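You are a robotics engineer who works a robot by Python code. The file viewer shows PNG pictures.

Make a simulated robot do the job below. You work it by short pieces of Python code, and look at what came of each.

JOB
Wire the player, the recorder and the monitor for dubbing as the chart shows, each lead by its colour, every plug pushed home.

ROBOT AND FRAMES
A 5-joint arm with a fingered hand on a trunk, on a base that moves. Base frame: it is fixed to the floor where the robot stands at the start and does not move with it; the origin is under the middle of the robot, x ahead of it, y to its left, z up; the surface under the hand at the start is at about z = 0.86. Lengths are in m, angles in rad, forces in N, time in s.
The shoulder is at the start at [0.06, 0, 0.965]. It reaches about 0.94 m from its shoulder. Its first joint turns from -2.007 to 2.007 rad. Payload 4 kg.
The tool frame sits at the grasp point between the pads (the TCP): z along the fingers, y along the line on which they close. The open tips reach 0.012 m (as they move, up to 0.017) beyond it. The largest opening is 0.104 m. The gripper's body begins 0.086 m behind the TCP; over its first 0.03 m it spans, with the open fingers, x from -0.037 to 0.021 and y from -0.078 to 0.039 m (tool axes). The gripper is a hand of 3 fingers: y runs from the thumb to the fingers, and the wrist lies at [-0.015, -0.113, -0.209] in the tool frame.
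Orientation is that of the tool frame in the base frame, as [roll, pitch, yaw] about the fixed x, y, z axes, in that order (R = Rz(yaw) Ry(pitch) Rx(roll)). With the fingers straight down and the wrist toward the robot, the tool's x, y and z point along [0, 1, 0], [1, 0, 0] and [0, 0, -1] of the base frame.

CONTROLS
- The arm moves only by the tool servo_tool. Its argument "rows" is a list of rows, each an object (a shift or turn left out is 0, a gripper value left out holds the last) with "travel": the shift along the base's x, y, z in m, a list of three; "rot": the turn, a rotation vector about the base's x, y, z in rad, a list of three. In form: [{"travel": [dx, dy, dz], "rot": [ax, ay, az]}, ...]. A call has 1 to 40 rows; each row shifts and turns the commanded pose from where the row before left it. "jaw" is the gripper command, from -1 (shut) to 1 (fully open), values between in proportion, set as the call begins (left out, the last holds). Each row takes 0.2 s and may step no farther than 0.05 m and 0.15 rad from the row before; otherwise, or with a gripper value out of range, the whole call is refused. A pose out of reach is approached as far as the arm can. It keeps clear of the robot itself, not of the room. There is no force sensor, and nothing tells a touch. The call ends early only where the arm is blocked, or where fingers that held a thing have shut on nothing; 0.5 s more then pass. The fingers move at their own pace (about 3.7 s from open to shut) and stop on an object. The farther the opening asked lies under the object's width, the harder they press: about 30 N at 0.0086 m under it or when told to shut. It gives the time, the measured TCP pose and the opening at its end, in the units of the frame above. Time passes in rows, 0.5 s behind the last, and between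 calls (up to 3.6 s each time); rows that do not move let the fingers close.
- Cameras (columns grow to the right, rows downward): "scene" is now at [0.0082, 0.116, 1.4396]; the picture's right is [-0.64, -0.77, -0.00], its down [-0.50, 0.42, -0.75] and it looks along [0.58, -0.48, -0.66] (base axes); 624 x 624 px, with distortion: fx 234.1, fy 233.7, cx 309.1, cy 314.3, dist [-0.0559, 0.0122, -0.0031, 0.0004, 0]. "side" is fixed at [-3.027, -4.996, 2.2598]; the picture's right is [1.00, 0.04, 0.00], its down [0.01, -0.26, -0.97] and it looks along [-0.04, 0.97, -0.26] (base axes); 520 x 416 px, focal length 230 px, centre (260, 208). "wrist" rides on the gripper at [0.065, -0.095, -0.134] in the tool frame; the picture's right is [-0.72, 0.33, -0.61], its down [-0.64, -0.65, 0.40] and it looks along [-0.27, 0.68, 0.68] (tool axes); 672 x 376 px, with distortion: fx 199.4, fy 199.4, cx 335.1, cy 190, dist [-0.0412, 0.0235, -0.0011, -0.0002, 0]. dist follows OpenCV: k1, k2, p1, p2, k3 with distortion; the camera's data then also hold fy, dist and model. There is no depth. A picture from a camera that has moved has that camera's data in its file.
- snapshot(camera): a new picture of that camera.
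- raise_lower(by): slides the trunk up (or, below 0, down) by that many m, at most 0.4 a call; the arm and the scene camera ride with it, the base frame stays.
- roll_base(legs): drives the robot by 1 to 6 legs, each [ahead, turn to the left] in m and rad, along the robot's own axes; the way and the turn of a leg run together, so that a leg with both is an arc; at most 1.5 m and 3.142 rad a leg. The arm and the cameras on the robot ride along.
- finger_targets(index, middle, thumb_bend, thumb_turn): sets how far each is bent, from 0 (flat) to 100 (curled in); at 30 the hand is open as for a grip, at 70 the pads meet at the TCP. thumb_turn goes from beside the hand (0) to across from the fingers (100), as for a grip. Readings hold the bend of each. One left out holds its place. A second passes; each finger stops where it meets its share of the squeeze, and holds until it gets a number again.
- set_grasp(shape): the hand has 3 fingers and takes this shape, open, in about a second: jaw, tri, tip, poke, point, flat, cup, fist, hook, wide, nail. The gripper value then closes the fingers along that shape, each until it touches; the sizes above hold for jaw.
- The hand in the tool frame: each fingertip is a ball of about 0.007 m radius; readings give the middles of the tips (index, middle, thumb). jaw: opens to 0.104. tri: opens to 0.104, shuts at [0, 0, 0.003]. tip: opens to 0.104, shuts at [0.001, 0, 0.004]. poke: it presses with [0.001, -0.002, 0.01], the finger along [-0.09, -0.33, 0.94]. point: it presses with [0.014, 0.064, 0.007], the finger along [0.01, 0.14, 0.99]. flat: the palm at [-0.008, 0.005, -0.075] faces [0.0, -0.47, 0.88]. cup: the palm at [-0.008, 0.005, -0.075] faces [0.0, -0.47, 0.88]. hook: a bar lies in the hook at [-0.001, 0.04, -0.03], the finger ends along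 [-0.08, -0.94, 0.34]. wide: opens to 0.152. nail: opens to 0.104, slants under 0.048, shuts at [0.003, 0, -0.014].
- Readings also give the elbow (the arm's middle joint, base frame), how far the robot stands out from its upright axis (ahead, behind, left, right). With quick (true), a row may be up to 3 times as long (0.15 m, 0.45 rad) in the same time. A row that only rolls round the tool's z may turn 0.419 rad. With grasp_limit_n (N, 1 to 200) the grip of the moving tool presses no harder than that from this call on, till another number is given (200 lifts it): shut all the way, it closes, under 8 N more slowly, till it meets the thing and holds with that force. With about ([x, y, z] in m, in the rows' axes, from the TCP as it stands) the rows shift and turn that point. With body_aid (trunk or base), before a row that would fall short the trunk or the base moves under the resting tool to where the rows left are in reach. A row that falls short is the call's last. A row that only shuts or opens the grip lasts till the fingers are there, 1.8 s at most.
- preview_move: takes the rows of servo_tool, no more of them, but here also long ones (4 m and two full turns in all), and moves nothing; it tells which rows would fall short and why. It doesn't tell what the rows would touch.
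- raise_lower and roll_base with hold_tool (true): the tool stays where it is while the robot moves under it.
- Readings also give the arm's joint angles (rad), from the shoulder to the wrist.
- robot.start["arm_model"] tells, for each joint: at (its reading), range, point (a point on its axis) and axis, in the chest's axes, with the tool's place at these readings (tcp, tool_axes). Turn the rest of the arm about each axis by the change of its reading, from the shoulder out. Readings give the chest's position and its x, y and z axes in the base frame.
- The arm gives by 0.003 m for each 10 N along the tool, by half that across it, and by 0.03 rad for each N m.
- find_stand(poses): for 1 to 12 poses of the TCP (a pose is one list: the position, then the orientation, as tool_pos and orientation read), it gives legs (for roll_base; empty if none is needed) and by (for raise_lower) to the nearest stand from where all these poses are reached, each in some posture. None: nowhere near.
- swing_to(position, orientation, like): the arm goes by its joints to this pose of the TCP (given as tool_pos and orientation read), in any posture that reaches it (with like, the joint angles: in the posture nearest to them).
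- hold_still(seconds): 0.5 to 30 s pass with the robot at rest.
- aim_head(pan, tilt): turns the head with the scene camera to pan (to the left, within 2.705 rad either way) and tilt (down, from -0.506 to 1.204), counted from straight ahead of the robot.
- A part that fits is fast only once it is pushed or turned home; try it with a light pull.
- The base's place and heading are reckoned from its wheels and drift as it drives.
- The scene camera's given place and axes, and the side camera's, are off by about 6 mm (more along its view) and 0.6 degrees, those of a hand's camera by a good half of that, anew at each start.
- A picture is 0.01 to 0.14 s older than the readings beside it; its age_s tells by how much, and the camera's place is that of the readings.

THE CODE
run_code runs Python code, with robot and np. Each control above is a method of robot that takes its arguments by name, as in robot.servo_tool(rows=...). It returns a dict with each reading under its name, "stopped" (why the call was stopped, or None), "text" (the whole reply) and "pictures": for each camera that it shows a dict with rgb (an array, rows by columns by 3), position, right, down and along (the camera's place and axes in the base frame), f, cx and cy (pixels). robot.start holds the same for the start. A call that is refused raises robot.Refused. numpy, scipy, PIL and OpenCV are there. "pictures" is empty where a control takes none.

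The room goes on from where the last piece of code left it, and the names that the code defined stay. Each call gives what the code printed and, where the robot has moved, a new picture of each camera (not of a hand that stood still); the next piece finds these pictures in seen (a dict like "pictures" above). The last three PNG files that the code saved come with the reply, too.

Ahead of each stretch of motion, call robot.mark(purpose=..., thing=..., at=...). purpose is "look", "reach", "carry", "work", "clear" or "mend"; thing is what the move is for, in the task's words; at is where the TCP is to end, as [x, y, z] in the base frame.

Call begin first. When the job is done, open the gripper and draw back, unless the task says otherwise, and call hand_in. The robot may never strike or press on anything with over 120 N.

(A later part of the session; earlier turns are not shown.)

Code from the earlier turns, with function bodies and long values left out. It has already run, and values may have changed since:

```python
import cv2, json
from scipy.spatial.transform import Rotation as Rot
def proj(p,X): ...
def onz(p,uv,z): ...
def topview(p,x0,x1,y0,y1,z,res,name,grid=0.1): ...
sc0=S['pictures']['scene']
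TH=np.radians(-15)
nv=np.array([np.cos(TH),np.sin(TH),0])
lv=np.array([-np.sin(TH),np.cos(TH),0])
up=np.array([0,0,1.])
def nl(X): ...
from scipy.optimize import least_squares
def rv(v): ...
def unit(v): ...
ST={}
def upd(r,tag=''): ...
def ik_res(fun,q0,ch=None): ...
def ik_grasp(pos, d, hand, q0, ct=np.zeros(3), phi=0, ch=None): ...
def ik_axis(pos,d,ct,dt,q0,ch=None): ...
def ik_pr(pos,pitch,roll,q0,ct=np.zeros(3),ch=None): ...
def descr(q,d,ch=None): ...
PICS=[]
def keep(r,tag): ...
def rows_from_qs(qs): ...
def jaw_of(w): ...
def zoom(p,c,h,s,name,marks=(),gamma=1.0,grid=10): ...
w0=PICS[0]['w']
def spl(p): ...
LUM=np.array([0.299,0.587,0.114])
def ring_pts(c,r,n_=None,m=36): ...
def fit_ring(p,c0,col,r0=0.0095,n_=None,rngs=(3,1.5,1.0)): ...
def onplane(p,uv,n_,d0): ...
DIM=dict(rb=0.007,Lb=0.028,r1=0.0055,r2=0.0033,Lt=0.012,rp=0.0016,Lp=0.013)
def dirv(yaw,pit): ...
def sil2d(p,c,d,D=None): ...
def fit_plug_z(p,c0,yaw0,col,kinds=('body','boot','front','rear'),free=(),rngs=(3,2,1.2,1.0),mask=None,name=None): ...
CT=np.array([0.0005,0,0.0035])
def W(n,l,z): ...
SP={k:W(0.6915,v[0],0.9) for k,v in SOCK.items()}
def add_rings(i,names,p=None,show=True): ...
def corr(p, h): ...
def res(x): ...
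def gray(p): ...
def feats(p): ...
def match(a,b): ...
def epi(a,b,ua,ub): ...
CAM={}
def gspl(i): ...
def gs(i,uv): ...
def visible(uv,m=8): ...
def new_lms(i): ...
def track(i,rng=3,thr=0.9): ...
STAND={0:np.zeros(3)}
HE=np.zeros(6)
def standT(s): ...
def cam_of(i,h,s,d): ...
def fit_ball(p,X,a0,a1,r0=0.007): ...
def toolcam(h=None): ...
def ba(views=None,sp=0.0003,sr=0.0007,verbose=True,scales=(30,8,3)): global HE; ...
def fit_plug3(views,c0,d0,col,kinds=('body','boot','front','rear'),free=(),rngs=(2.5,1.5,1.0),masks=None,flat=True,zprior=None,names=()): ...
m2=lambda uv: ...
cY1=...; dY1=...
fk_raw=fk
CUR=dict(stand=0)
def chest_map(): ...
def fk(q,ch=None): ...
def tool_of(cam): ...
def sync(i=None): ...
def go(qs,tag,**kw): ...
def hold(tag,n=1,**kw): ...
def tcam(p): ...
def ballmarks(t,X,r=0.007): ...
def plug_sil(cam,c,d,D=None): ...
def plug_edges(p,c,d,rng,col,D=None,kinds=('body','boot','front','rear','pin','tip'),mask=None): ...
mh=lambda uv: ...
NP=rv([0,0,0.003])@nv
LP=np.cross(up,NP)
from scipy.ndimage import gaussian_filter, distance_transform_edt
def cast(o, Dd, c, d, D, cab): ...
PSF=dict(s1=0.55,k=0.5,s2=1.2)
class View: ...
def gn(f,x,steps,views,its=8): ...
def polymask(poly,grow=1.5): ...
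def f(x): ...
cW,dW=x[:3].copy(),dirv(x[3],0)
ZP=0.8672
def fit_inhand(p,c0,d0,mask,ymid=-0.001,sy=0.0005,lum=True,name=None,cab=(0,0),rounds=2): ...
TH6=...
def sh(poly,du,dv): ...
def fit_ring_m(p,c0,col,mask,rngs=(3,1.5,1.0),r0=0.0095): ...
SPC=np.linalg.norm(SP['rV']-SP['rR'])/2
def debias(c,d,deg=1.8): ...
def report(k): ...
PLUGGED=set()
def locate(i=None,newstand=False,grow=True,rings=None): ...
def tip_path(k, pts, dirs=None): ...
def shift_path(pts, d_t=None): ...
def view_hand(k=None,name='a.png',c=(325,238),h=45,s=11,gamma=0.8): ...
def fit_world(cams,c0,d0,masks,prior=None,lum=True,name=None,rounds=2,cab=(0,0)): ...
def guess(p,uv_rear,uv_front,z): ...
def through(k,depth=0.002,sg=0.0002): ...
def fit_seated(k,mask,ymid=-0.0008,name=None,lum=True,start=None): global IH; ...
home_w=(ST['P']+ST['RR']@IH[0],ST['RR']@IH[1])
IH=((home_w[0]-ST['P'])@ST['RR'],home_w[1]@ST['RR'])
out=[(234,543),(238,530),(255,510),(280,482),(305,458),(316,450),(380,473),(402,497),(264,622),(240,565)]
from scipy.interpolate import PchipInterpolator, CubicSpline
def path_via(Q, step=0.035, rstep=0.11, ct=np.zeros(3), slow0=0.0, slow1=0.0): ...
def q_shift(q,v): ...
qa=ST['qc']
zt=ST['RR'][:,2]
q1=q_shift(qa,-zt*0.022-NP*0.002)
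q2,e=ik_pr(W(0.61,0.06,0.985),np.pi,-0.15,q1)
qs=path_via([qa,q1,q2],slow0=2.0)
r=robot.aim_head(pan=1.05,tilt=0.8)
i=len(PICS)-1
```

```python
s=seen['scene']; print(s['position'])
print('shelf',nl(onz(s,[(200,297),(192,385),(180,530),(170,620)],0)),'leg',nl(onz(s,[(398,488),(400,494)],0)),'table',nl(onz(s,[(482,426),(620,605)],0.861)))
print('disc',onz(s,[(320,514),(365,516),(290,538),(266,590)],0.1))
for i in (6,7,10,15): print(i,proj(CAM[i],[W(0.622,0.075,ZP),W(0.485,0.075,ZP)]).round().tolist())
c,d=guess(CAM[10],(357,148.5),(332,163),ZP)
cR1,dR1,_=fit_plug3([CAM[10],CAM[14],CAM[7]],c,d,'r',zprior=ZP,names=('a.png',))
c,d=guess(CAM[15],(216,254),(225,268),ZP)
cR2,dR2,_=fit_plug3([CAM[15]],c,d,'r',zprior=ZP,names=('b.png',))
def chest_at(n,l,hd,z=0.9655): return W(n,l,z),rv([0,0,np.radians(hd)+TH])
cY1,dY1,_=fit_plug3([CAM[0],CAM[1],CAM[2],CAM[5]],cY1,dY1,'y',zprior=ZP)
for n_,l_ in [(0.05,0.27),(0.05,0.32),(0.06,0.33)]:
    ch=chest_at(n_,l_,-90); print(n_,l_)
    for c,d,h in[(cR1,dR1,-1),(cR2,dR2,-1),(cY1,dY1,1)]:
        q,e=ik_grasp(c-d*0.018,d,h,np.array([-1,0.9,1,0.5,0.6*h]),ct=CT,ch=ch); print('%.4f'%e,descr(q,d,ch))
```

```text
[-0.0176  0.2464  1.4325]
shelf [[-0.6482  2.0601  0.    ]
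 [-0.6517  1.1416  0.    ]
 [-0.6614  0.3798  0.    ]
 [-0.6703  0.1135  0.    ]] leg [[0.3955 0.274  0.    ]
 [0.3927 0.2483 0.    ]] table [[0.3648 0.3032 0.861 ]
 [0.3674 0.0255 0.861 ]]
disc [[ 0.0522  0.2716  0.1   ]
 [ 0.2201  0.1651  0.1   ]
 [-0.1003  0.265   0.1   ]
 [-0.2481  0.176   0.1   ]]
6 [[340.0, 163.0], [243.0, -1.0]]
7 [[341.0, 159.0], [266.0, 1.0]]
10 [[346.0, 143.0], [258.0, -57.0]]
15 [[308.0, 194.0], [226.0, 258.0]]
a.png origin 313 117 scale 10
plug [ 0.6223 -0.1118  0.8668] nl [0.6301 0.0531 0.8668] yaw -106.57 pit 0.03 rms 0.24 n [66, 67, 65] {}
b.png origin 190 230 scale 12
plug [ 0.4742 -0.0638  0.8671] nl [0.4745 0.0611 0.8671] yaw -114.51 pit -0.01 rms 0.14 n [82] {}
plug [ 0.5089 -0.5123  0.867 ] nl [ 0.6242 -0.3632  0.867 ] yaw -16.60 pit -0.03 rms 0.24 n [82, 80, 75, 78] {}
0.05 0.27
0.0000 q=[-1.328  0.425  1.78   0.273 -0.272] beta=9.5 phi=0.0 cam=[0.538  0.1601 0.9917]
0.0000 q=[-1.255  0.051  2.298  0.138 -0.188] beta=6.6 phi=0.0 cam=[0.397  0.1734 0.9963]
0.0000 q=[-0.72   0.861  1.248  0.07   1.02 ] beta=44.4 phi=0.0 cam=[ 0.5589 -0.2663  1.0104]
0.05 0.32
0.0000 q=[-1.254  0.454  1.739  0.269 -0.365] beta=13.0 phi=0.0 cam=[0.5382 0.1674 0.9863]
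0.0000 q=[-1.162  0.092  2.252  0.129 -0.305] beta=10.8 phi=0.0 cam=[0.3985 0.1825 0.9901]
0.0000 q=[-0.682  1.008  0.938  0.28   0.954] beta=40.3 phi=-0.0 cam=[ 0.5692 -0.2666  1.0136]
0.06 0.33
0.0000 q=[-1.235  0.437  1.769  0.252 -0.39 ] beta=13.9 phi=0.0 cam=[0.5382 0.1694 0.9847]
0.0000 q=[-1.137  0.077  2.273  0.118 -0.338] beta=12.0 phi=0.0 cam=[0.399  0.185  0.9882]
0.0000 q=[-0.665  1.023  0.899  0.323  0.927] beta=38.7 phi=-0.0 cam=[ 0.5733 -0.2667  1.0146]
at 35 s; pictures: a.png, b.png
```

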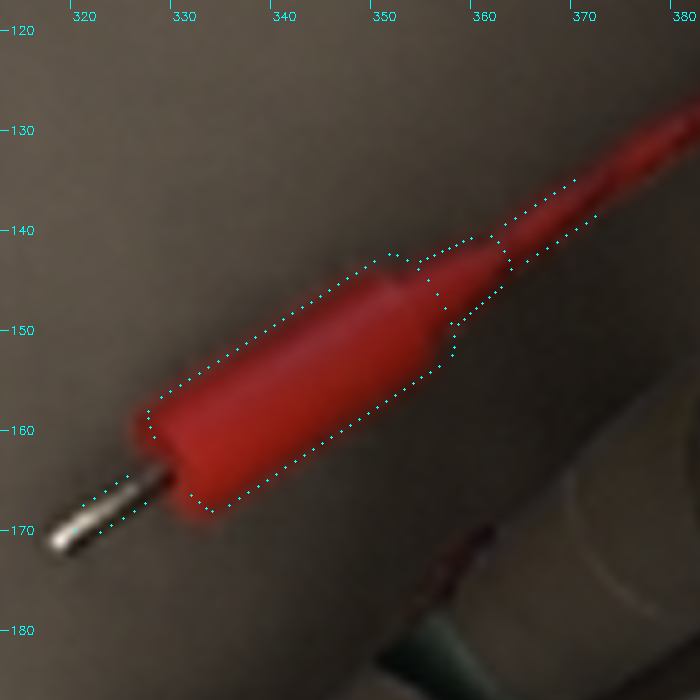

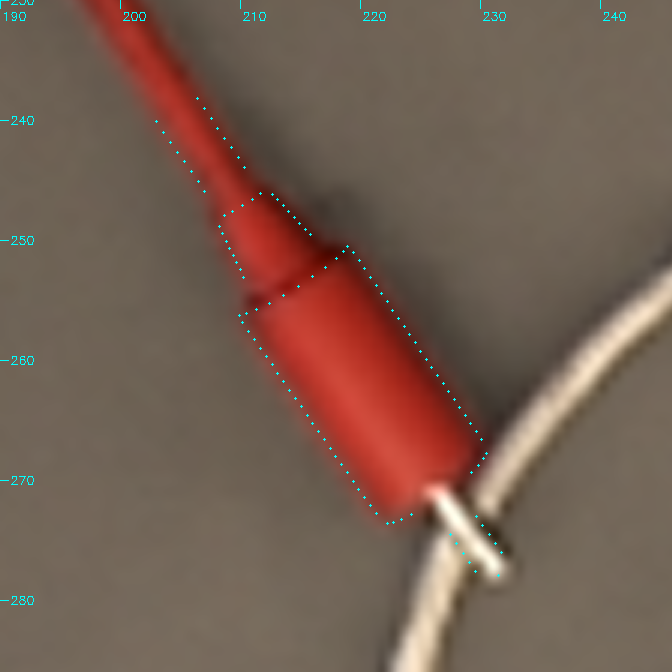

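```python
for n_,l_,z in [(0.045,0.35,0.9655),(0.045,0.37,0.9655),(0.045,0.37,1.02),(0.035,0.37,1.02)]:
    ch=chest_at(n_,l_,-90,z); print(n_,l_,z)
    for c,d,h,k,mis in[(cR1,dR1,-1,'pR',4),(cR2,dR2,-1,'rR',5),(cY1,dY1,1,'pV',0)]:
        d=rv([0,0,np.radians(mis)])@d
        q,e=ik_grasp(c-d*0.018,d,h,np.array([-1,0.9,1,0.5,0.6*h]),ct=CT,ch=ch); print('  %.4f'%e,descr(q,d,ch))
        dt=d@fk(q,ch)[1]; q,e=ik_axis(SP[k]-NP*0.012,NP,CT,dt,np.array([-1,0.9,1,1,1.5*h]),ch); print('     ins %.4f'%e,descr(q,NP,ch))
    print('  hold',ik_res(lambda p,R:np.r_[p-ST['P'],0.2*Rot.from_matrix(R@ST['RR'].T).as_rotvec()],np.array([-1,1,.5,1.5,0]),ch))
```

```text
0.045 0.35 0.9655
  0.0000 q=[-1.219  0.477  1.715  0.239 -0.501] beta=18.3 phi=0.0 cam=[0.5299 0.1714 0.9771]
     ins 0.0000 q=[-1.27   0.744  1.103  1.028 -2.082] beta=18.3 phi=43.2 cam=[0.5743 0.057  1.0459]
  0.0000 q=[-1.122  0.122  2.229  0.089 -0.47 ] beta=17.1 phi=0.0 cam=[0.3893 0.1882 0.9796]
     ins 0.0207 q=[-0.936  1.253  0.215  1.284 -2.438] beta=20.7 phi=52.1 cam=[ 0.5478 -0.1803  1.0327]
  0.0000 q=[-0.664  1.16   0.636  0.449  0.926] beta=38.7 phi=-0.0 cam=[ 0.5734 -0.2667  1.0147]
     ins 0.0000 q=[-1.064  0.617  1.433  0.483  1.422] beta=38.7 phi=25.2 cam=[0.6434 0.0066 1.0745]
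  hold (array([-1.196 ,  1.0161,  0.3488,  1.7781, -0.5868]), np.float64(0.00014372217287438895))
0.045 0.37 0.9655
  0.0000 q=[-1.192  0.492  1.696  0.234 -0.538] beta=19.8 phi=0.0 cam=[0.5298 0.1742 0.9743]
     ins 0.0000 q=[-1.241  0.746  1.107  0.999 -2.13 ] beta=19.8 phi=44.3 cam=[0.5715 0.058  1.0438]
  0.0000 q=[-1.089  0.142  2.209  0.078 -0.514] beta=18.8 phi=0.0 cam=[0.3895 0.1916 0.9764]
     ins 0.0215 q=[-0.915  1.261  0.215  1.232 -2.489] beta=22.6 phi=54.4 cam=[ 0.5434 -0.177   1.0289]
  0.0013 q=[-0.651  1.375  0.215  0.662  0.91 ] beta=37.9 phi=-0.2 cam=[ 0.5752 -0.265   1.0147]
     ins 0.0000 q=[-1.039  0.648  1.376  0.514  1.388] beta=37.9 phi=24.3 cam=[0.6457 0.009  1.0747]
  hold (array([-1.1676,  1.0861,  0.2149,  1.8282, -0.6157]), np.float64(0.002276615472055057))
0.045 0.37 1.02
  0.0000 q=[-1.192  0.579  1.731  0.111 -0.538] beta=19.8 phi=0.0 cam=[0.5298 0.1742 0.9743]
     ins 0.0000 q=[-1.241  0.793  1.182  0.877 -2.13 ] beta=19.8 phi=44.3 cam=[0.5715 0.058  1.0438]
  0.0000 q=[-1.089  0.263  2.249 -0.083 -0.514] beta=18.8 phi=0.0 cam=[0.3895 0.1916 0.9764]
     ins 0.0173 q=[-0.916  1.334  0.215  1.18  -2.482] beta=21.9 phi=53.6 cam=[ 0.5488 -0.1801  1.0332]
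  0.0001 q=[-0.651  1.451  0.215  0.593  0.905] beta=37.4 phi=-0.0 cam=[ 0.5766 -0.2667  1.0154]
     ins 0.0000 q=[-1.039  0.718  1.418  0.406  1.381] beta=37.4 phi=24.3 cam=[0.6466 0.009  1.0748]
  hold (array([-1.1675,  0.9692,  0.5933,  1.5804, -0.6152]), np.float64(0.00014699289078702875))
0.035 0.37 1.02
  0.0000 q=[-1.197  0.602  1.69   0.131 -0.531] beta=19.5 phi=0.0 cam=[0.5298 0.1737 0.9749]
     ins 0.0000 q=[-1.246  0.829  1.114  0.913 -2.121] beta=19.5 phi=44.1 cam=[0.572  0.0578 1.0442]
  0.0000 q=[-1.097  0.283  2.217 -0.068 -0.503] beta=18.4 phi=0.0 cam=[0.3895 0.1908 0.9773]
     ins 0.0220 q=[-0.923  1.337  0.215  1.166 -2.475] beta=22.3 phi=53.9 cam=[ 0.5428 -0.1768  1.0311]
  0.0025 q=[-0.66   1.458  0.215  0.564  0.928] beta=39.0 phi=-0.3 cam=[ 0.5719 -0.2634  1.0139]
     ins 0.0000 q=[-1.047  0.736  1.396  0.394  1.41 ] beta=39.0 phi=24.6 cam=[0.643  0.0086 1.0742]
  hold (array([-1.1735,  1.062 ,  0.4194,  1.6616, -0.6093]), np.float64(0.00014635564275563382))
at 35 s; pictures: none, as the robot has not moved
```

```python
def drive(legs,tag,hold_tool=False):
    r=robot.roll_base(legs=[[float(a),float(b)] for a,b in legs],**({'hold_tool':True} if hold_tool else {}))
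    s=max(STAND)+1; STAND[s]=STAND[CUR['stand']].copy(); CUR['stand']=s
    keep(r,tag); print(r['robot x, y, heading'], r['stopped'])
    locate(newstand=True); c,R=chest_map(); print('chest nl',nl(c)[0],'heading rel %.2f'%np.degrees(np.arctan2(R[1,0],R[0,0])-TH)); return r
ba(views=[0,1,2,3,5,6,7,10,14,15],sp=0.0004,sr=0.0012); SP['pL']=SP['pV']+LP*SPC; SP['pR']=SP['pV']+LP*2*SPC; sync(15)
robot.mark(purpose='reach',thing='red lead, first plug',at=[float(x) for x in cR1-dR1*0.018])
r=drive([(0.062,-1.833),(-0.362,0)],'stand P',True); print(r['text'])
```

```text
cost 236/730 HE mm/mrad [ 2.1   1.55  0.76 -0.02 -2.45  4.99] +- [0.32 0.27 0.47 1.16 0.94 0.84] {}
2 129 med err 0.03 [-0.11  0.4   0.42 -0.43 -0.17 -1.01]
3 96 med err 0.03 [ 0.61 -0.34 -0.09 -0.2   0.88  1.97]
5 129 med err 0.03 [-0.03 -0.21 -0.38  2.18  1.33 -0.06]
6 9 med err 0.02 [0.18 0.4  0.33 0.28 1.53 0.24]
7 8 med err 0.02 [-0.08 -0.03 -0.31 -0.   -0.44 -0.59]
10 16 med err 0.03 [ 0.31 -0.26  0.45  0.5  -0.32 -2.22]
14 20 med err 0.01 [-0.52 -0.66 -0.75  0.51 -0.76  1.76]
15 20 med err 0.00 [ 0.05  0.06  0.34 -0.15 -0.32  1.11]
{'mA': [0.6902, -0.5744, 0.9003], 'mB': [0.69, -0.624, 0.9002], 'mO': [0.6899, -0.6838, 0.9003], 'oL': [0.691, -0.3668, 0.9002], 'oR': [0.6909, -0.4006, 0.9003], 'oV': [0.6911, -0.3329, 0.9002], 'pIL': [0.6925, 0.1996, 0.9002], 'pIR': [0.6927, 0.2335, 0.9002], 'pIV': [0.6925, 0.1659, 0.9002], 'pV': [0.6919, -0.0165, 0.9003], 'rL': [0.6914, -0.1851, 0.9003], 'rR': [0.6912, -0.219, 0.9003], 'rV': [0.6914, -0.1512, 0.9004]}
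[16 stand P] t=58.0 stopped=None p=[ 0.6061 -0.1125  0.9855] q=[-1.229  0.953  0.468  1.723 -0.559] w=0.0263 bend=[58.0, 93.0, 60.0, 100.0] tips=[[0.0008, 0.0218, 0.0039], [-0.0081, -0.0041, -0.0467], [0.0002, -0.0226, 0.0036]] cp=[0.1383 0.3068 0.9659]
[0.139, 0.3065, -1.858] None
   located 16 0 lms [] med err -1.00 dev [0. 0. 0. 0. 0. 0. 0. 0. 0.]
chest nl [0.0542 0.3321 0.9659] heading rel -91.61
time: 58.0
tool_pos: [0.6061, -0.1125, 0.9855]
orientation: [-2.493, -0.001, 1.498]
gripper_width: 0.0263
shape: tip
bend: [58.0, 93.0, 60.0, 100.0]
fingertips: [[0.0008, 0.0218, 0.0039], [-0.0081, -0.0041, -0.0467], [0.0002, -0.0226, 0.0036]]
joint angles: [-1.229, 0.953, 0.0, 0.468, 0.0, 1.723, -0.559]
elbow: [0.3622, 0.0745, 1.1311]
trunk travel left (down, up): [-0.478, 0.512]
robot x, y, heading: [0.139, 0.3065, -1.858]
stands out: [0.326, 0.286, 0.657, 0.326]
chest position: [0.1383, 0.3068, 0.9659]
chest axes: [[-0.2858, -0.9583, -0.0003], [0.9583, -0.2858, -0.0003], [0.0002, -0.0004, 1.0]]
head pan, tilt: [1.049, 0.798]
at 58 s; pictures: scene, wrist, side
```

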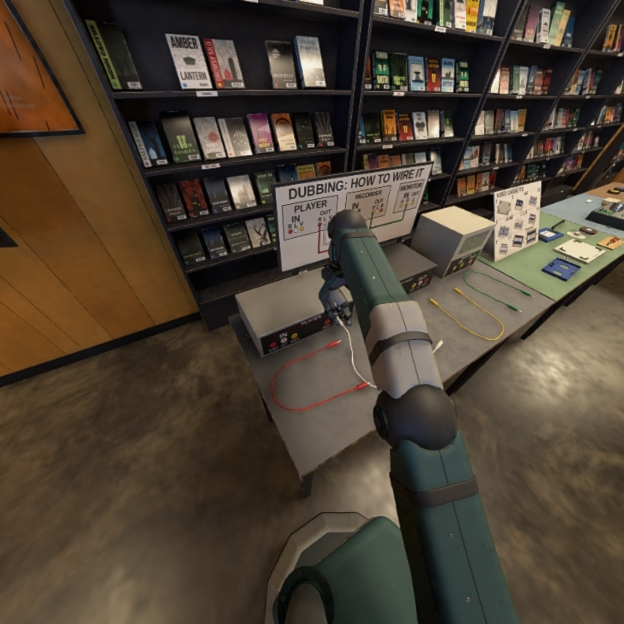

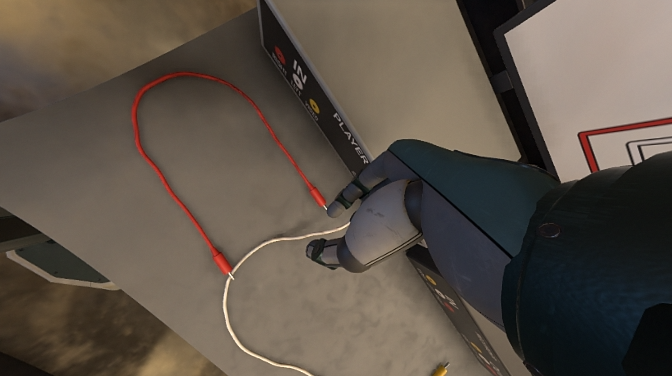

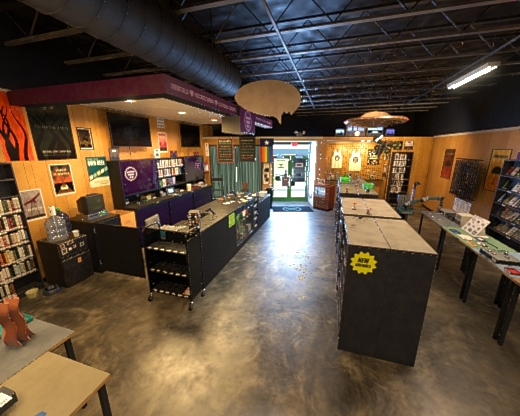

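```python
def init_stand(i,pairs):
    s=PICS[i]['stand']; s0=STAND[s].copy(); X=[SP[k] if isinstance(k,str) else k for k,u in pairs]; U=np.array([u for k,u in pairs])
    r=least_squares(lambda x:np.r_[(proj(cam_of(i,HE,s0+x,np.zeros(6)),X)-U).ravel(),x/0.05],np.zeros(3),x_scale=1e-3); STAND[s]=s0+r.x; print('stand',STAND[s],np.round(r.fun,1))
init_stand(16,[('pIV',(315,107)),('pIR',(280,53)),('rV',(431,282))])
locate(16,newstand=True); locate(16,newstand=True); print(STAND)
c,R=chest_map(); print('chest nl',nl(c)[0],'heading rel %.2f'%np.degrees(np.arctan2(R[1,0],R[0,0])-TH))
pts=np.array([SP[k] for k in ('pIR','pV','rV','oR','mO')]); print(np.polyfit(pts@lv,pts@nv,1))
NP=rv([0,0,-0.003])@nv; LP=np.cross(up,NP); SP['pL']=SP['pV']+LP*SPC; SP['pR']=SP['pV']+LP*2*SPC
c,d=fit_world([CAM[1],CAM[2],CAM[3]],cW,dW,[None,m2,lambda uv:uv[:,1]<237],rounds=1); ZP=c[2]-d[2]*0.014; print(ZP)
flat=lambda c,d:[(c[2]-d[2]*0.014-ZP)/0.00005,d[2]/0.001]
for v in (7,10,14): fit_world([CAM[v]],cR1,dR1,[None],prior=flat,lum=False)
cR1,dR1=fit_world([CAM[7],CAM[10],CAM[16]],cR1,dR1,[None,None,lambda uv:uv[:,0]<324],prior=flat,lum=False,name='a.png')
```

```text
stand [-0.0038 -0.0063  0.0368] [-0.5 -1.3  0.9  2.1 -1.5 -1.5 -0.1 -0.1  0.7]
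   located 16 24 lms ['pIR', 'pIL', 'pIV', 'rV', 'rL'] med err 0.22 dev [-0.11 -0.03  0.35 -0.9  -0.95 -0.15  1.18  5.8  -8.95]
   located 16 24 lms ['pIR', 'pIL', 'pIV', 'rV', 'rL'] med err 0.22 dev [-0.11 -0.03  0.35 -0.89 -0.91 -0.33  0.01  0.15 -0.2 ]
{0: array([-0.,  0.,  0.]), 1: array([-0.0026, -0.0004,  0.0277])}
chest nl [0.0426 0.3325 0.9659] heading rel -90.02
[0.003 0.692]
plug front nl [ 0.6064 -0.2092  0.8667] tip [ 0.6079 -0.2219  0.8669] yaw -83.0 pitch 0.9 sd 2.84
0.8664847474469197
plug front nl [0.6306 0.051  0.8665] tip [0.6302 0.0382 0.8665] yaw -91.4 pitch -0.0 sd 1.88
plug front nl [0.6305 0.0511 0.8665] tip [0.6299 0.0383 0.8665] yaw -92.7 pitch -0.0 sd 1.83
plug front nl [0.6307 0.0511 0.8665] tip [0.6302 0.0383 0.8665] yaw -92.1 pitch -0.0 sd 1.85
plug front nl [0.6306 0.0512 0.8665] tip [0.6302 0.0384 0.8665] yaw -91.9 pitch -0.0 sd 1.88
at 58 s; pictures: a.png
```

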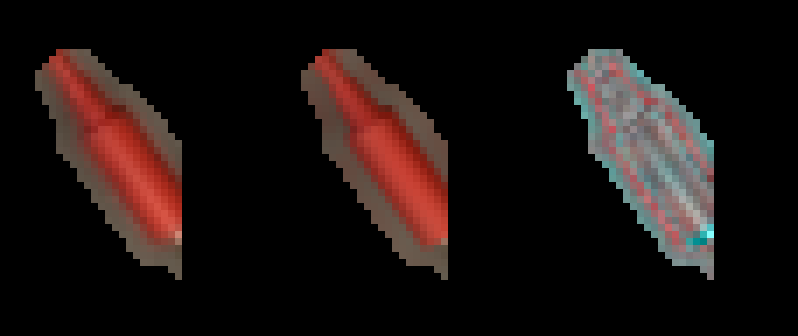

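```python
YCC=np.array([LUM,[-.168736,-.331264,.5],[.5,-.418688,-.081312]])
PSF['sc']=0.8
_init=View.__init__
def vinit(s,p,c,d,mask=None,D=None,pin=True,lum=True):
    _init(s,p,c,d,mask,D,pin,False); s.I=(s.I*1.7)@YCC.T
def vmodel(s,c,d,D,cab,psf):
    pid,sa,an=cast(s.p['position'],s.R,c,d,D,cab); ch=[(pid==0)*1.]; sn=np.sin(an); cn=np.cos(an)
    for k in(1,2,3,4,5,6,7,8):
        m=(pid==k)*1.; ch+=[m,m*sn]
        if k in(1,2,3,5,6): ch+=[m*cn]
        if k in(1,3): ch+=[m*sn*cn,m*sn*sn,m*sn**3,m*sa,m*sa*sn,m*sa*sa]
        if k==6: ch+=[m*sa,m*sa*sn]
    A=np.stack(ch,-1).astype(np.float32).reshape(s.h*2,3,s.w*2,3,-1).mean((1,3)); M=[]
    for s1,k,I in((psf['s1'],psf['k'],s.I[:,:1]),(psf['sc'],0,s.I[:,1:])):
        B_=gaussian_filter(A,(2*s1,2*s1,0),mode='nearest').reshape(s.h,2,s.w,2,-1).mean((1,3))
        if k: B_=B_+k*(B_-gaussian_filter(B_,(psf['s2'],psf['s2'],0),mode='nearest'))
        B_=B_.reshape(s.h*s.w,-1)[s.ok].astype(float); B_=np.c_[B_[:,1:],1-B_[:,:1],B_[:,:1]*s.Bg]; Aw=B_*s.wt[:,None]; m=I.mean(0)
        M.append(B_@np.linalg.solve(Aw.T@Aw+(3e-3 if k else 3e-2)*np.eye(B_.shape[1]),Aw.T@((I-m)*s.wt[:,None]))+m)
    s.M=np.hstack(M); return ((s.M-s.I)*s.wt[:,None]).ravel()
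def vshow(s,sc=12):
    out=[]; iv=np.linalg.inv(YCC).T
    for Z in(s.I@iv,s.M@iv,128+4*(s.I-s.M)@iv):
        im=np.zeros((s.h*s.w,3)); im[s.ok]=Z; out.append(im.reshape(s.h,s.w,3))
    return cv2.resize(np.clip(np.hstack(out),0,255).astype(np.uint8),None,fx=sc,fy=sc,interpolation=cv2.INTER_NEAREST)
View.__init__=vinit; View.model=vmodel; View.show=vshow
cR1,dR1=fit_world([CAM[10]],cR1,dR1,[None],prior=flat)
v=View(CAM[10],cR1,dR1)
for sc in (0.4,0.55,0.7,0.85,1.0,1.2): v.model(cR1,dR1,DIM,(-0.2,0),dict(PSF,sc=sc)); print(sc,(v.M-v.I).std(0))
cR1,dR1=fit_world([CAM[7],CAM[14],CAM[10]],cR1,dR1,[None]*3,prior=flat,name='b.png')
def plug_in_tool(c,d):
    ct=(c-ST['P'])@ST['RR']; dt=d@ST['RR']; g=ct+dt*((CT-ct)@dt)
    print('plug in tool: pinch',np.round(g*1e3,2),'front %.1f'%((ct-g)@dt*1e3),'beta %.1f yaw %.1f'%(np.degrees(np.arcsin(dt[2])),np.degrees(np.arcsin(dt[1]))),'tips above axis %.2f'%((ST['P']+ST['RR']@CT)[2]*1e3-ZP*1e3)); return ct,dt
dg=rv([0,0,np.radians(5)])@dR1
G=cR1-dR1*0.0185; G[2]=ZP+0.004
q3,e=ik_grasp(G,dg,-1,np.array([-1.2,0.5,1.7,0.25,-0.5]),ct=CT); print(descr(q3,dg))
q2=q_shift(q3,up*0.025)
robot.mark(purpose='reach',thing='red lead, first plug',at=[float(x) for x in fk_raw(q3)[0]])
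r=go(path_via([ST['qc'],q2,q3],slow1=2),'R1 down')
i=len(PICS)-1
zoom(CAM[i],(322,225),(45,40),12,'a.png',marks=sil2d(CAM[i],cR1,dR1)[0],gamma=0.8); plug_in_tool(cR1,dR1)
```

```text
plug front nl [0.6307 0.051  0.8665] tip [0.6302 0.0382 0.8665] yaw -92.0 pitch -0.0 sd 1.41
0.4 [5.7789 0.8941 2.4079]
0.55 [5.7789 0.7686 1.9513]
0.7 [5.7789 0.6589 1.5062]
0.85 [5.7789 0.5815 1.13  ]
1.0 [5.7789 0.5458 0.8926]
1.2 [5.7789 0.5574 0.8839]
plug front nl [0.6306 0.051  0.8665] tip [0.6302 0.0382 0.8665] yaw -91.7 pitch -0.0 sd 1.42
q=[-1.245  0.47   1.713  0.252 -0.483] beta=17.6 phi=0.0 cam=[0.5308 0.1673 0.982 ]
[17 R1 down] t=60.9 stopped=None p=[ 0.6275 -0.111   0.8739] q=[-1.244  0.469  1.714  0.253 -0.489] w=0.0263 bend=[58.0, 93.0, 60.0, 100.0] tips=[[0.0008, 0.0218, 0.0039], [-0.0081, -0.0041, -0.0467], [0.0002, -0.0226, 0.0036]] cp=[0.1382 0.3071 0.966 ]
   located 17 15 lms ['pIL', 'pIV', 'rV', 'rL', 'rR', 'oV', 'oL', 'oR'] med err 0.34 dev [ 0.28  0.37 -0.65  3.03 -0.12 -0.95]
   pose err mm (n,l,z) [-0.97  0.1  -0.3 ] mrad [-1.1  0.5  5.6]
a.png origin 277 185 scale 12
plug in tool: pinch [1.54 0.96 7.05] front 18.6 beta 17.6 yaw -5.3 tips above axis 3.70
at 61 s; pictures: scene, wrist, side, b.png, a.png
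```

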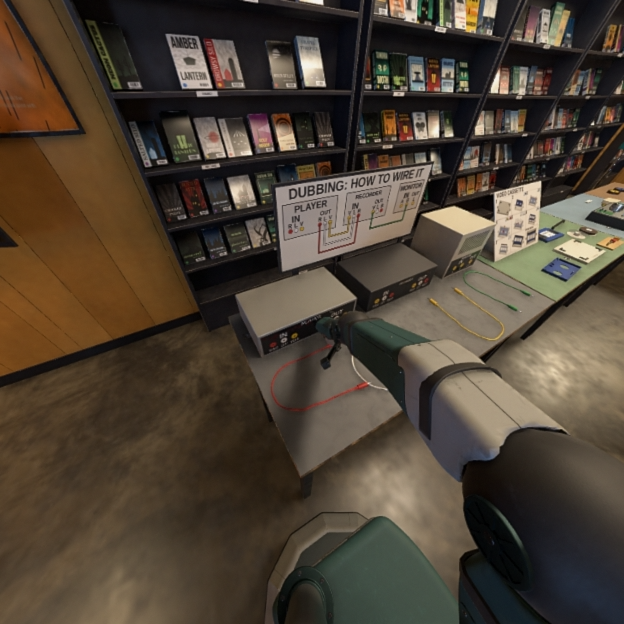

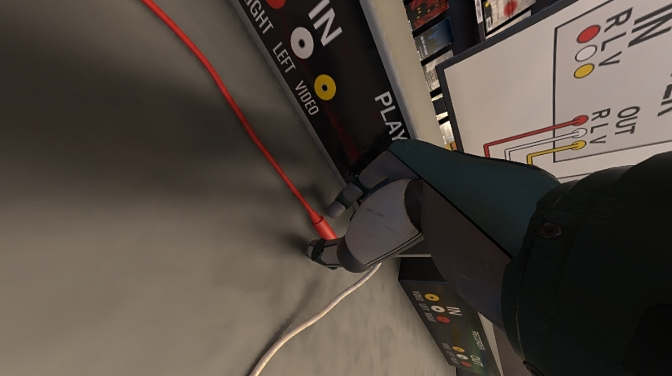

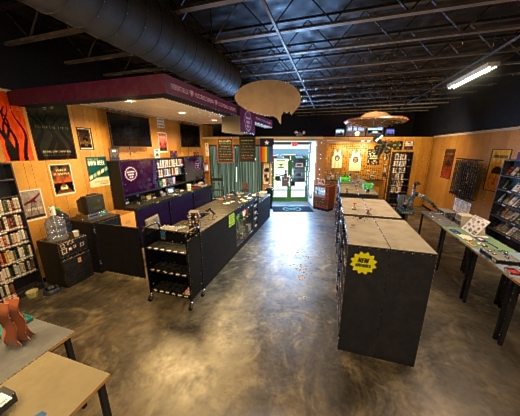

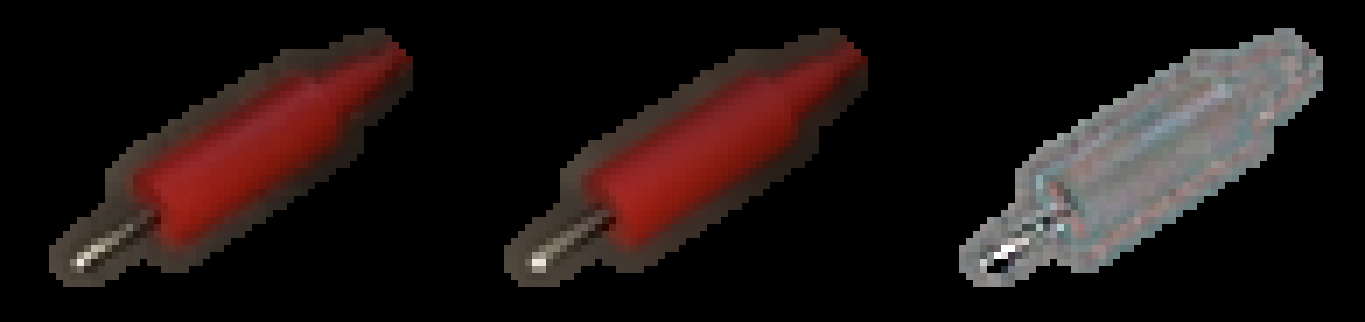

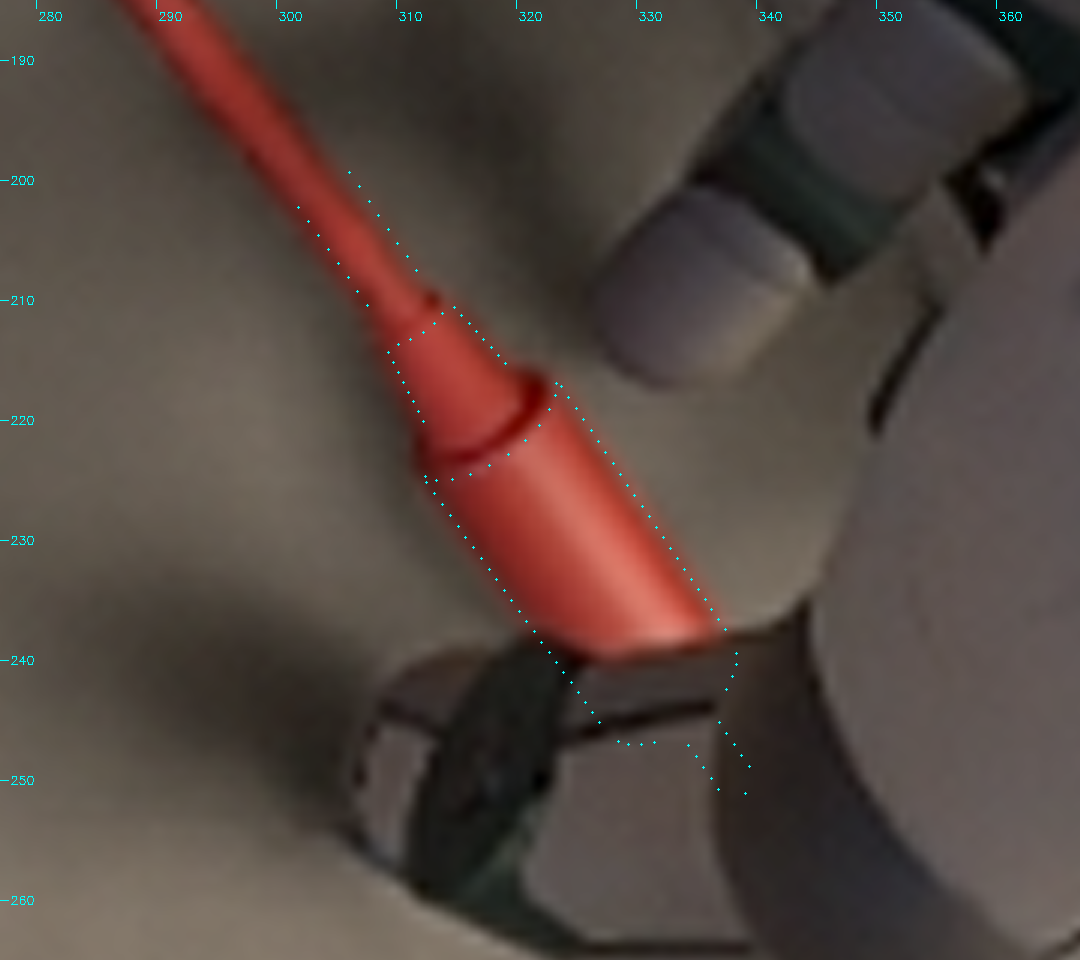

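```python
PSF['sc']=1.1
cR1,dR1=fit_world([CAM[17]],cR1,dR1,[lambda uv:(uv[:,1]+0.15*(uv[:,0]-325))<236],prior=flat); IH17=plug_in_tool(cR1,dR1)
a=fit_inhand(PICS[17]['w'],*IH17,lambda uv:(uv[:,1]+0.45*(uv[:,0]-316))<228.5,ymid=(IH17[0]+IH17[1]*((CT-IH17[0])@IH17[1]))[1],sy=0.00005)
G=cR1-dR1*0.0178; G[2]=ZP-0.001
q4,e=ik_grasp(G,dg,-1,ST['qc'],ct=CT+[0,-0.0005,0])
r=go([ST['qc'],(ST['qc']+q4)/2,q4],'R1 touch'); plug_in_tool(cR1,dR1)
r=hold('R1 shut',jaw=-1,grasp_limit_n=15); IH=plug_in_tool(cR1,dR1); view_hand()
IHr=fit_inhand(PICS[-1]['w'],*IH,polymask(sh(TH6,1,1)),ymid=-0.0007,sy=0.00005,name='b.png',rounds=3)
```

```text
plug front nl [0.6304 0.0517 0.8665] tip [0.63   0.0389 0.8665] yaw -91.5 pitch 0.0 sd 1.54
plug in tool: pinch [1.57 0.62 7.04] front 17.9 beta 17.6 yaw -5.1 tips above axis 3.70
in hand: pinch pt mm [1.43 0.62 7.4 ] front 18.4 d [-0.9559 -0.1493  0.2527] beta 14.6 yaw -8.6 tip mm [-28.39  -4.03  15.29] tip px [339.343  252.8329] sd 1.36 sig [0.05 0.02 0.02 0.2  0.13]
[18 R1 touch] t=61.5 stopped=None p=[ 0.6277 -0.1107  0.873 ] q=[-1.244  0.473  1.712  0.25  -0.476] w=0.0266 bend=[58.0, 93.0, 60.0, 100.0] tips=[[-0.0007, 0.0207, 0.0044], [-0.0081, -0.0041, -0.0467], [0.0002, -0.0226, 0.0036]] cp=[0.1373 0.3073 0.964 ]
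   located 18 91 lms ['pIL', 'pIV', 'rV', 'rL', 'rR', 'oV', 'oL', 'oR'] med err 0.06 dev [0.87 0.88 0.09 2.38 0.56 0.06]
   pose err mm (n,l,z) [-0.29 -0.01  4.22] mrad [-0.1 -5.  -3.7]
plug in tool: pinch [ 1.48 -0.24  6.57] front 17.8 beta 17.3 yaw -4.5 tips above axis 3.22
[19 R1 shut] t=63.2 stopped=None p=[ 0.6293 -0.1135  0.8747] q=[-1.244  0.473  1.71   0.243 -0.475] w=0.0050 bend=[68.0, 96.0, 68.0, 100.0] tips=[[0.0061, 0.0084, 0.0041], [-0.0082, -0.0044, -0.0517], [-0.0027, -0.0093, 0.0017]] cp=[0.1373 0.307  0.9639]
   located 19 95 lms ['pIL', 'pIV', 'rV', 'rL', 'rR', 'oV', 'oL'] med err 0.06 dev [ 0.43  1.14 -0.98  2.24  2.23  0.65]
plug in tool: pinch [ 2.1  -2.43  7.99] front 16.7 beta 17.3 yaw -4.4 tips above axis 4.80
a.png origin 280 193 scale 11
in hand: pinch pt mm [ 4.07 -0.7   8.37] front 14.3 d [-0.7471  0.3029  0.5916] beta 36.3 yaw 17.6 tip mm [-16.15   7.5   24.39] tip px [328.4557 237.8776] sd 1.99 sig [0.29 0.03 0.05 0.42 0.23]
at 63 s; pictures: scene, wrist, side, a.png, b.png
```

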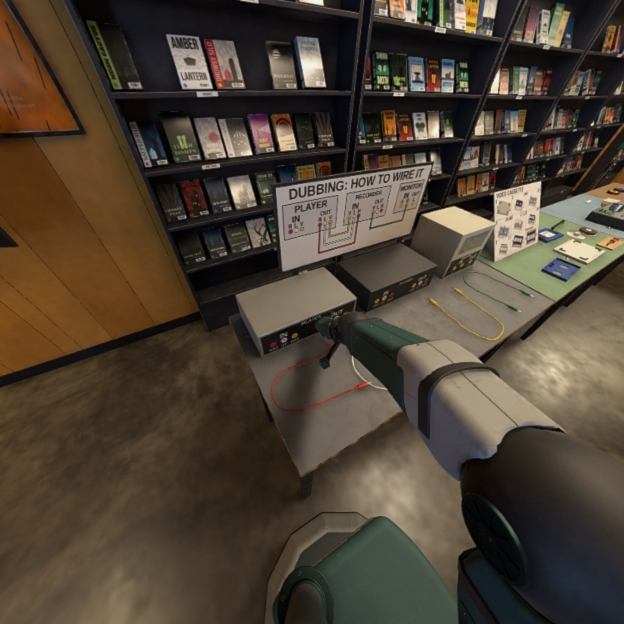

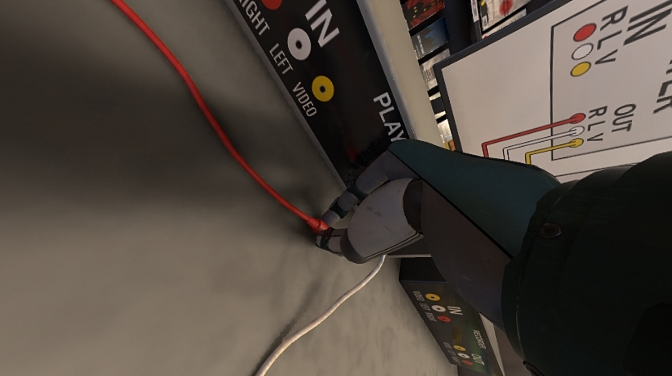

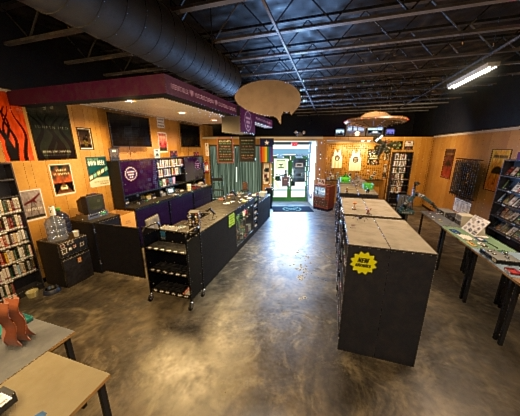

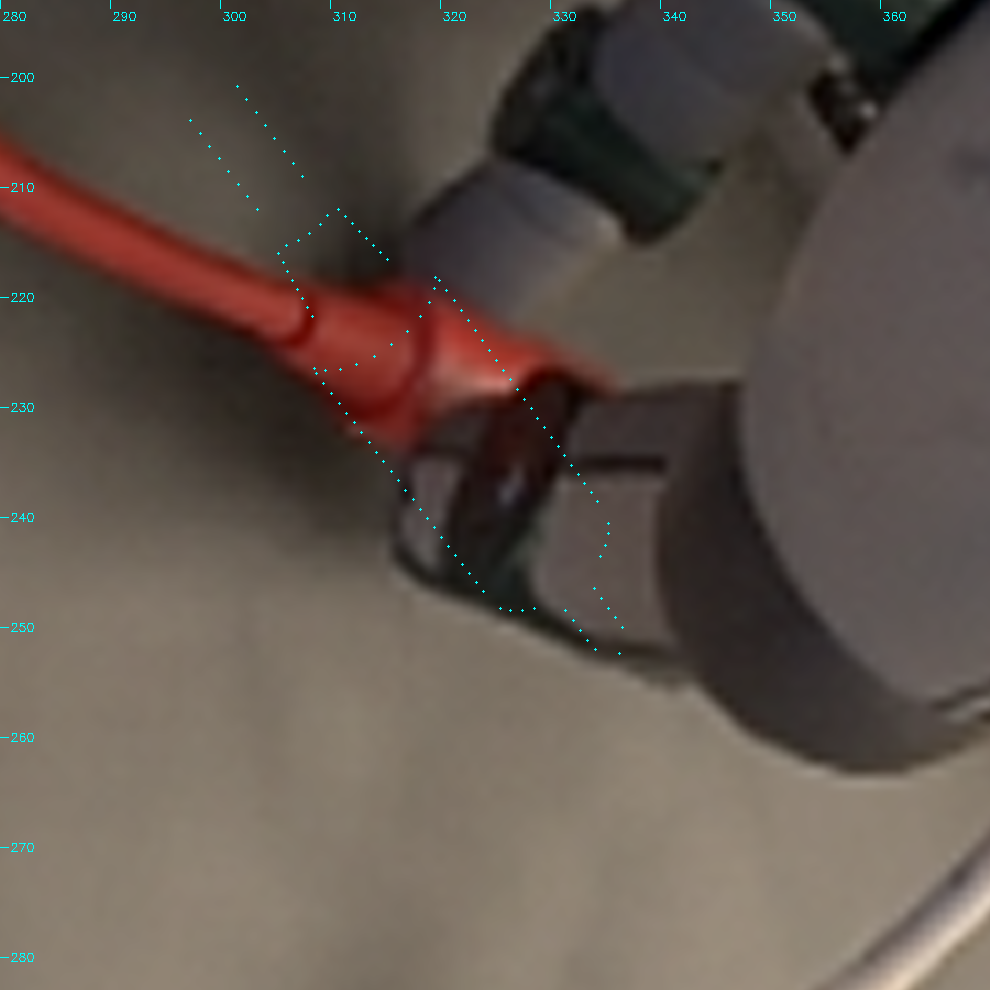

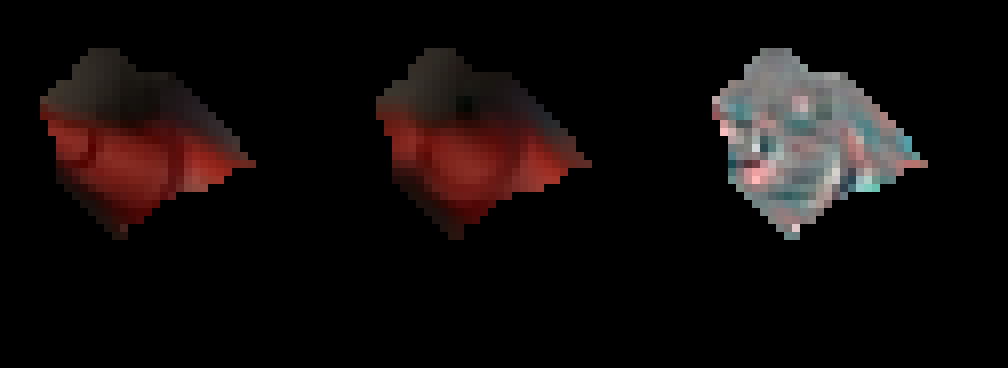

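```python
robot.mark(purpose='mend',thing='red plug, turned in the pinch',at=[float(x) for x in ST['p']])
qa=ST['qc']; qb=q_shift(qa,up*0.005)
r=go([qa,(qa+qb)/2,qb,qb],'R1 reopen',jaw=jaw_of(0.027)); IH=plug_in_tool(cR1,dR1); view_hand()
p3,R3=tool_of(CAM[3]); print('W1 grasp: tips above axis',((p3+R3@CT)[2]-ZP)*1e3)
```

```text
[20 R1 reopen] t=64.5 stopped=None p=[ 0.6293 -0.1115  0.8743] q=[-1.246  0.471  1.707  0.257 -0.476] w=0.0273 bend=[59.0, 95.0, 62.0, 100.0] tips=[[0.0008, 0.0207, 0.0039], [-0.0089, -0.0031, -0.0513], [-0.0011, -0.0218, 0.0024]] cp=[0.1378 0.3069 0.9638]
   located 20 92 lms ['pIL', 'pIV', 'rV', 'rL', 'rR', 'oV', 'oL', 'oR'] med err 0.06 dev [ 0.25  0.91  0.19  3.6  -0.88  0.27]
   pose err mm (n,l,z) [-0.89  1.49 -5.06] mrad [5.2 9.6 2.5]
plug in tool: pinch [ 2.01 -1.41  7.99] front 18.2 beta 17.2 yaw -4.5 tips above axis 4.74
a.png origin 280 193 scale 11
W1 grasp: tips above axis 2.8730160165894025
at 65 s; pictures: scene, wrist, side, a.png
```

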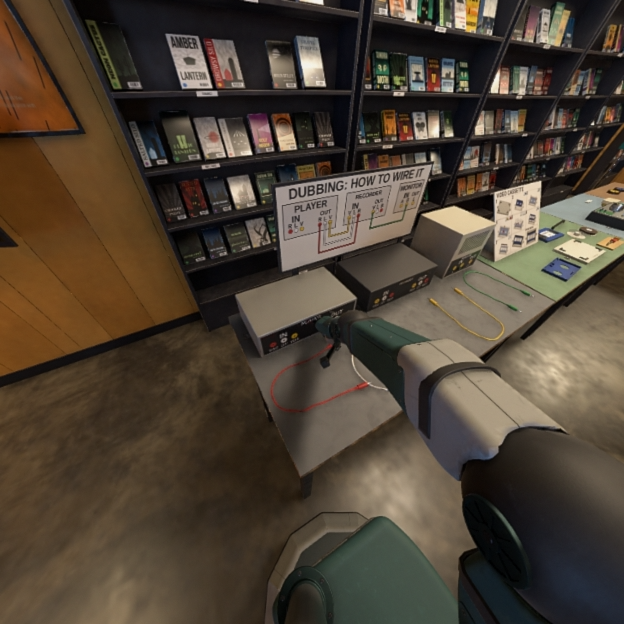

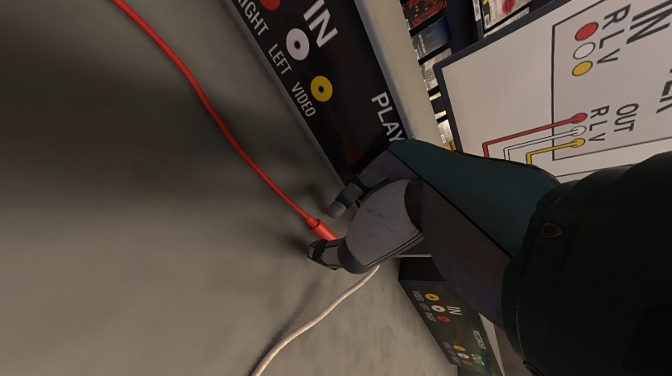

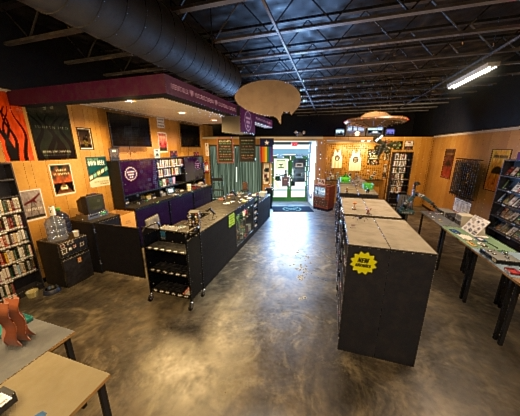

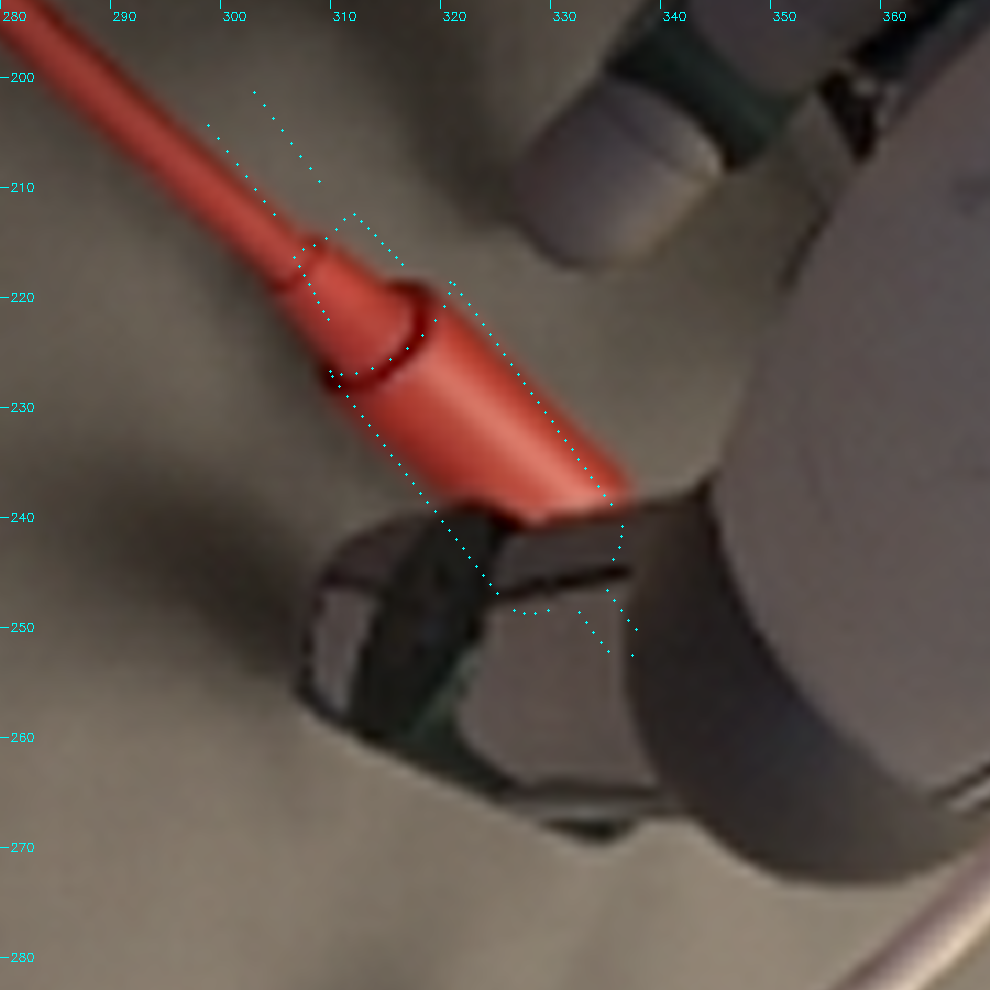

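```python
cR1_17,dR1_17=cR1.copy(),dR1.copy()
c,d=guess(CAM[20],(314.5,223.8),(329,236.5),ZP)
mopen=lambda uv:(uv[:,1]+0.1*(uv[:,0]-325))<236
cR1,dR1=fit_world([CAM[20]],c,d,[mopen],prior=flat,rounds=3); IH20=plug_in_tool(cR1,dR1)
EXTRA=[True]
def vmodel(s,c,d,D,cab,psf):
    pid,sa,an=cast(s.p['position'],s.R,c,d,D,cab); ch=[(pid==0)*1.]; sn=np.sin(an); cn=np.cos(an)
    for k in(1,2,3,4,5,6,7,8):
        m=(pid==k)*1.; ch+=[m,m*sn]
        if k in(1,2,3,5,6): ch+=[m*cn]
        if k in(1,3): ch+=[m*sn*cn,m*sn*sn,m*sn**3,m*sa,m*sa*sn,m*sa*sa]
        if k==6: ch+=[m*sa,m*sa*sn]
        if EXTRA[0] and k==2: ch+=[m*(sa-0.83)*3,m*sn*sn]
    A=np.stack(ch,-1).astype(np.float32).reshape(s.h*2,3,s.w*2,3,-1).mean((1,3)); M=[]
    for s1,k,I in((psf['s1'],psf['k'],s.I[:,:1]),(psf['sc'],0,s.I[:,1:])):
        B_=gaussian_filter(A,(2*s1,2*s1,0),mode='nearest').reshape(s.h,2,s.w,2,-1).mean((1,3))
        if k: B_=B_+k*(B_-gaussian_filter(B_,(psf['s2'],psf['s2'],0),mode='nearest'))
        B_=B_.reshape(s.h*s.w,-1)[s.ok].astype(float); B_=np.c_[B_[:,1:],1-B_[:,:1],B_[:,:1]*s.Bg]; Aw=B_*s.wt[:,None]; m=I.mean(0)
        M.append(B_@np.linalg.solve(Aw.T@Aw+(3e-3 if k else 3e-2)*np.eye(B_.shape[1]),Aw.T@((I-m)*s.wt[:,None]))+m)
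    s.M=np.hstack(M); return ((s.M-s.I)*s.wt[:,None]).ravel()
View.model=vmodel
cW3,dW3=fit_world([CAM[3]],cW,dW,[lambda uv:uv[:,1]<237],prior=flat); p3,R3=tool_of(CAM[3]); IH3=((cW3-p3)@R3,dW3@R3)
mrear=lambda uv:(uv[:,1]+0.45*(uv[:,0]-316))<229.3
TESTS=[(3,IH3),(17,IH17),(20,IH20)]
fr=['rb','r1','r2','Lt','rc','Lb']
for v,(c,d) in TESTS:
    V=View(tcam(PICS[v]['w']),c,d,mrear)
    def f(x):
        D=dict(DIM); D.update(zip(fr,x[2:])); return V.model(c,d,D,x[:2],PSF)
    x,Cv,sd=gn(f,np.r_[-0.2,0,[DIM[k] for k in fr]],[.05,.03]+[1e-4]*6,[V],its=12); print(v,x[:2],np.round(x[2:]*1e3,2),sd)
    print('truth beta %.1f yaw %.1f'%(np.degrees(np.arcsin(d[2])),np.degrees(np.arcsin(d[1]))),(c+d*DIM['Lp'])*1e3,proj(toolcam(),c+d*DIM['Lp']))
    fit_inhand(PICS[v]['w'],c,d,mrear,ymid=(c+d*((CT-c)@d))[1],sy=0.00005,name={3:'a.png',17:'b.png',20:'c.png'}[v])
```

```text
plug front nl [0.6332 0.0522 0.8665] tip [0.6351 0.0396 0.8665] yaw -81.3 pitch 0.0 sd 1.59
plug in tool: pinch [ 1.74 -1.78  8.07] front 17.6 beta 17.2 yaw 5.7 tips above axis 4.74
plug front nl [ 0.6063 -0.2088  0.8665] tip [ 0.608  -0.2215  0.8665] yaw -82.3 pitch -0.0 sd 1.59
3 [-0.5644 -0.0304] [ 5.95  3.97  2.74  9.95  1.94 28.  ] 1.6773154800433168
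truth beta 22.9 yaw -0.0 [-26.3206   1.6736  17.9576] [[337.9228 247.1189]]
in hand: pinch pt mm [1.78 1.69 6.18] front 17.2 d [-0.9071  0.0223  0.4204] beta 24.9 yaw 1.3 tip mm [-25.41   2.36  18.78] tip px [336.9469 246.1793] sd 1.70 sig [0.05 0.01 0.02 0.18 0.06]
17 [-0.5558 -0.0141] [ 5.87  3.79  2.57 10.13  1.76 27.95] 1.421007092147312
truth beta 17.6 yaw -5.1 [-27.5267  -2.0839  16.3175] [[338.6528 250.7805]]
in hand: pinch pt mm [1.6  0.62 7.42] front 18.2 d [-0.9498 -0.1275  0.2858] beta 16.6 yaw -7.3 tip mm [-27.89  -3.34  16.29] tip px [338.5275 252.1101] sd 1.38 sig [0.07 0.02 0.03 0.31 0.13]
20 [ 0.1606 -0.0774] [ 5.95  4.1   2.72  9.9   1.93 28.04] 1.4163722159143615
truth beta 17.2 yaw 5.7 [-27.1097   1.2225  17.0525] [[338.9413 247.7686]]
in hand: pinch pt mm [ 1.55 -1.78  8.06] front 18.1 d [-0.9674  0.0588  0.2463] beta 14.3 yaw 3.4 tip mm [-28.36   0.04  15.67] tip px [340.3836 249.2333] sd 1.42 sig [0.05 0.02 0.02 0.24 0.11]
at 65 s; pictures: a.png, b.png, c.png
```

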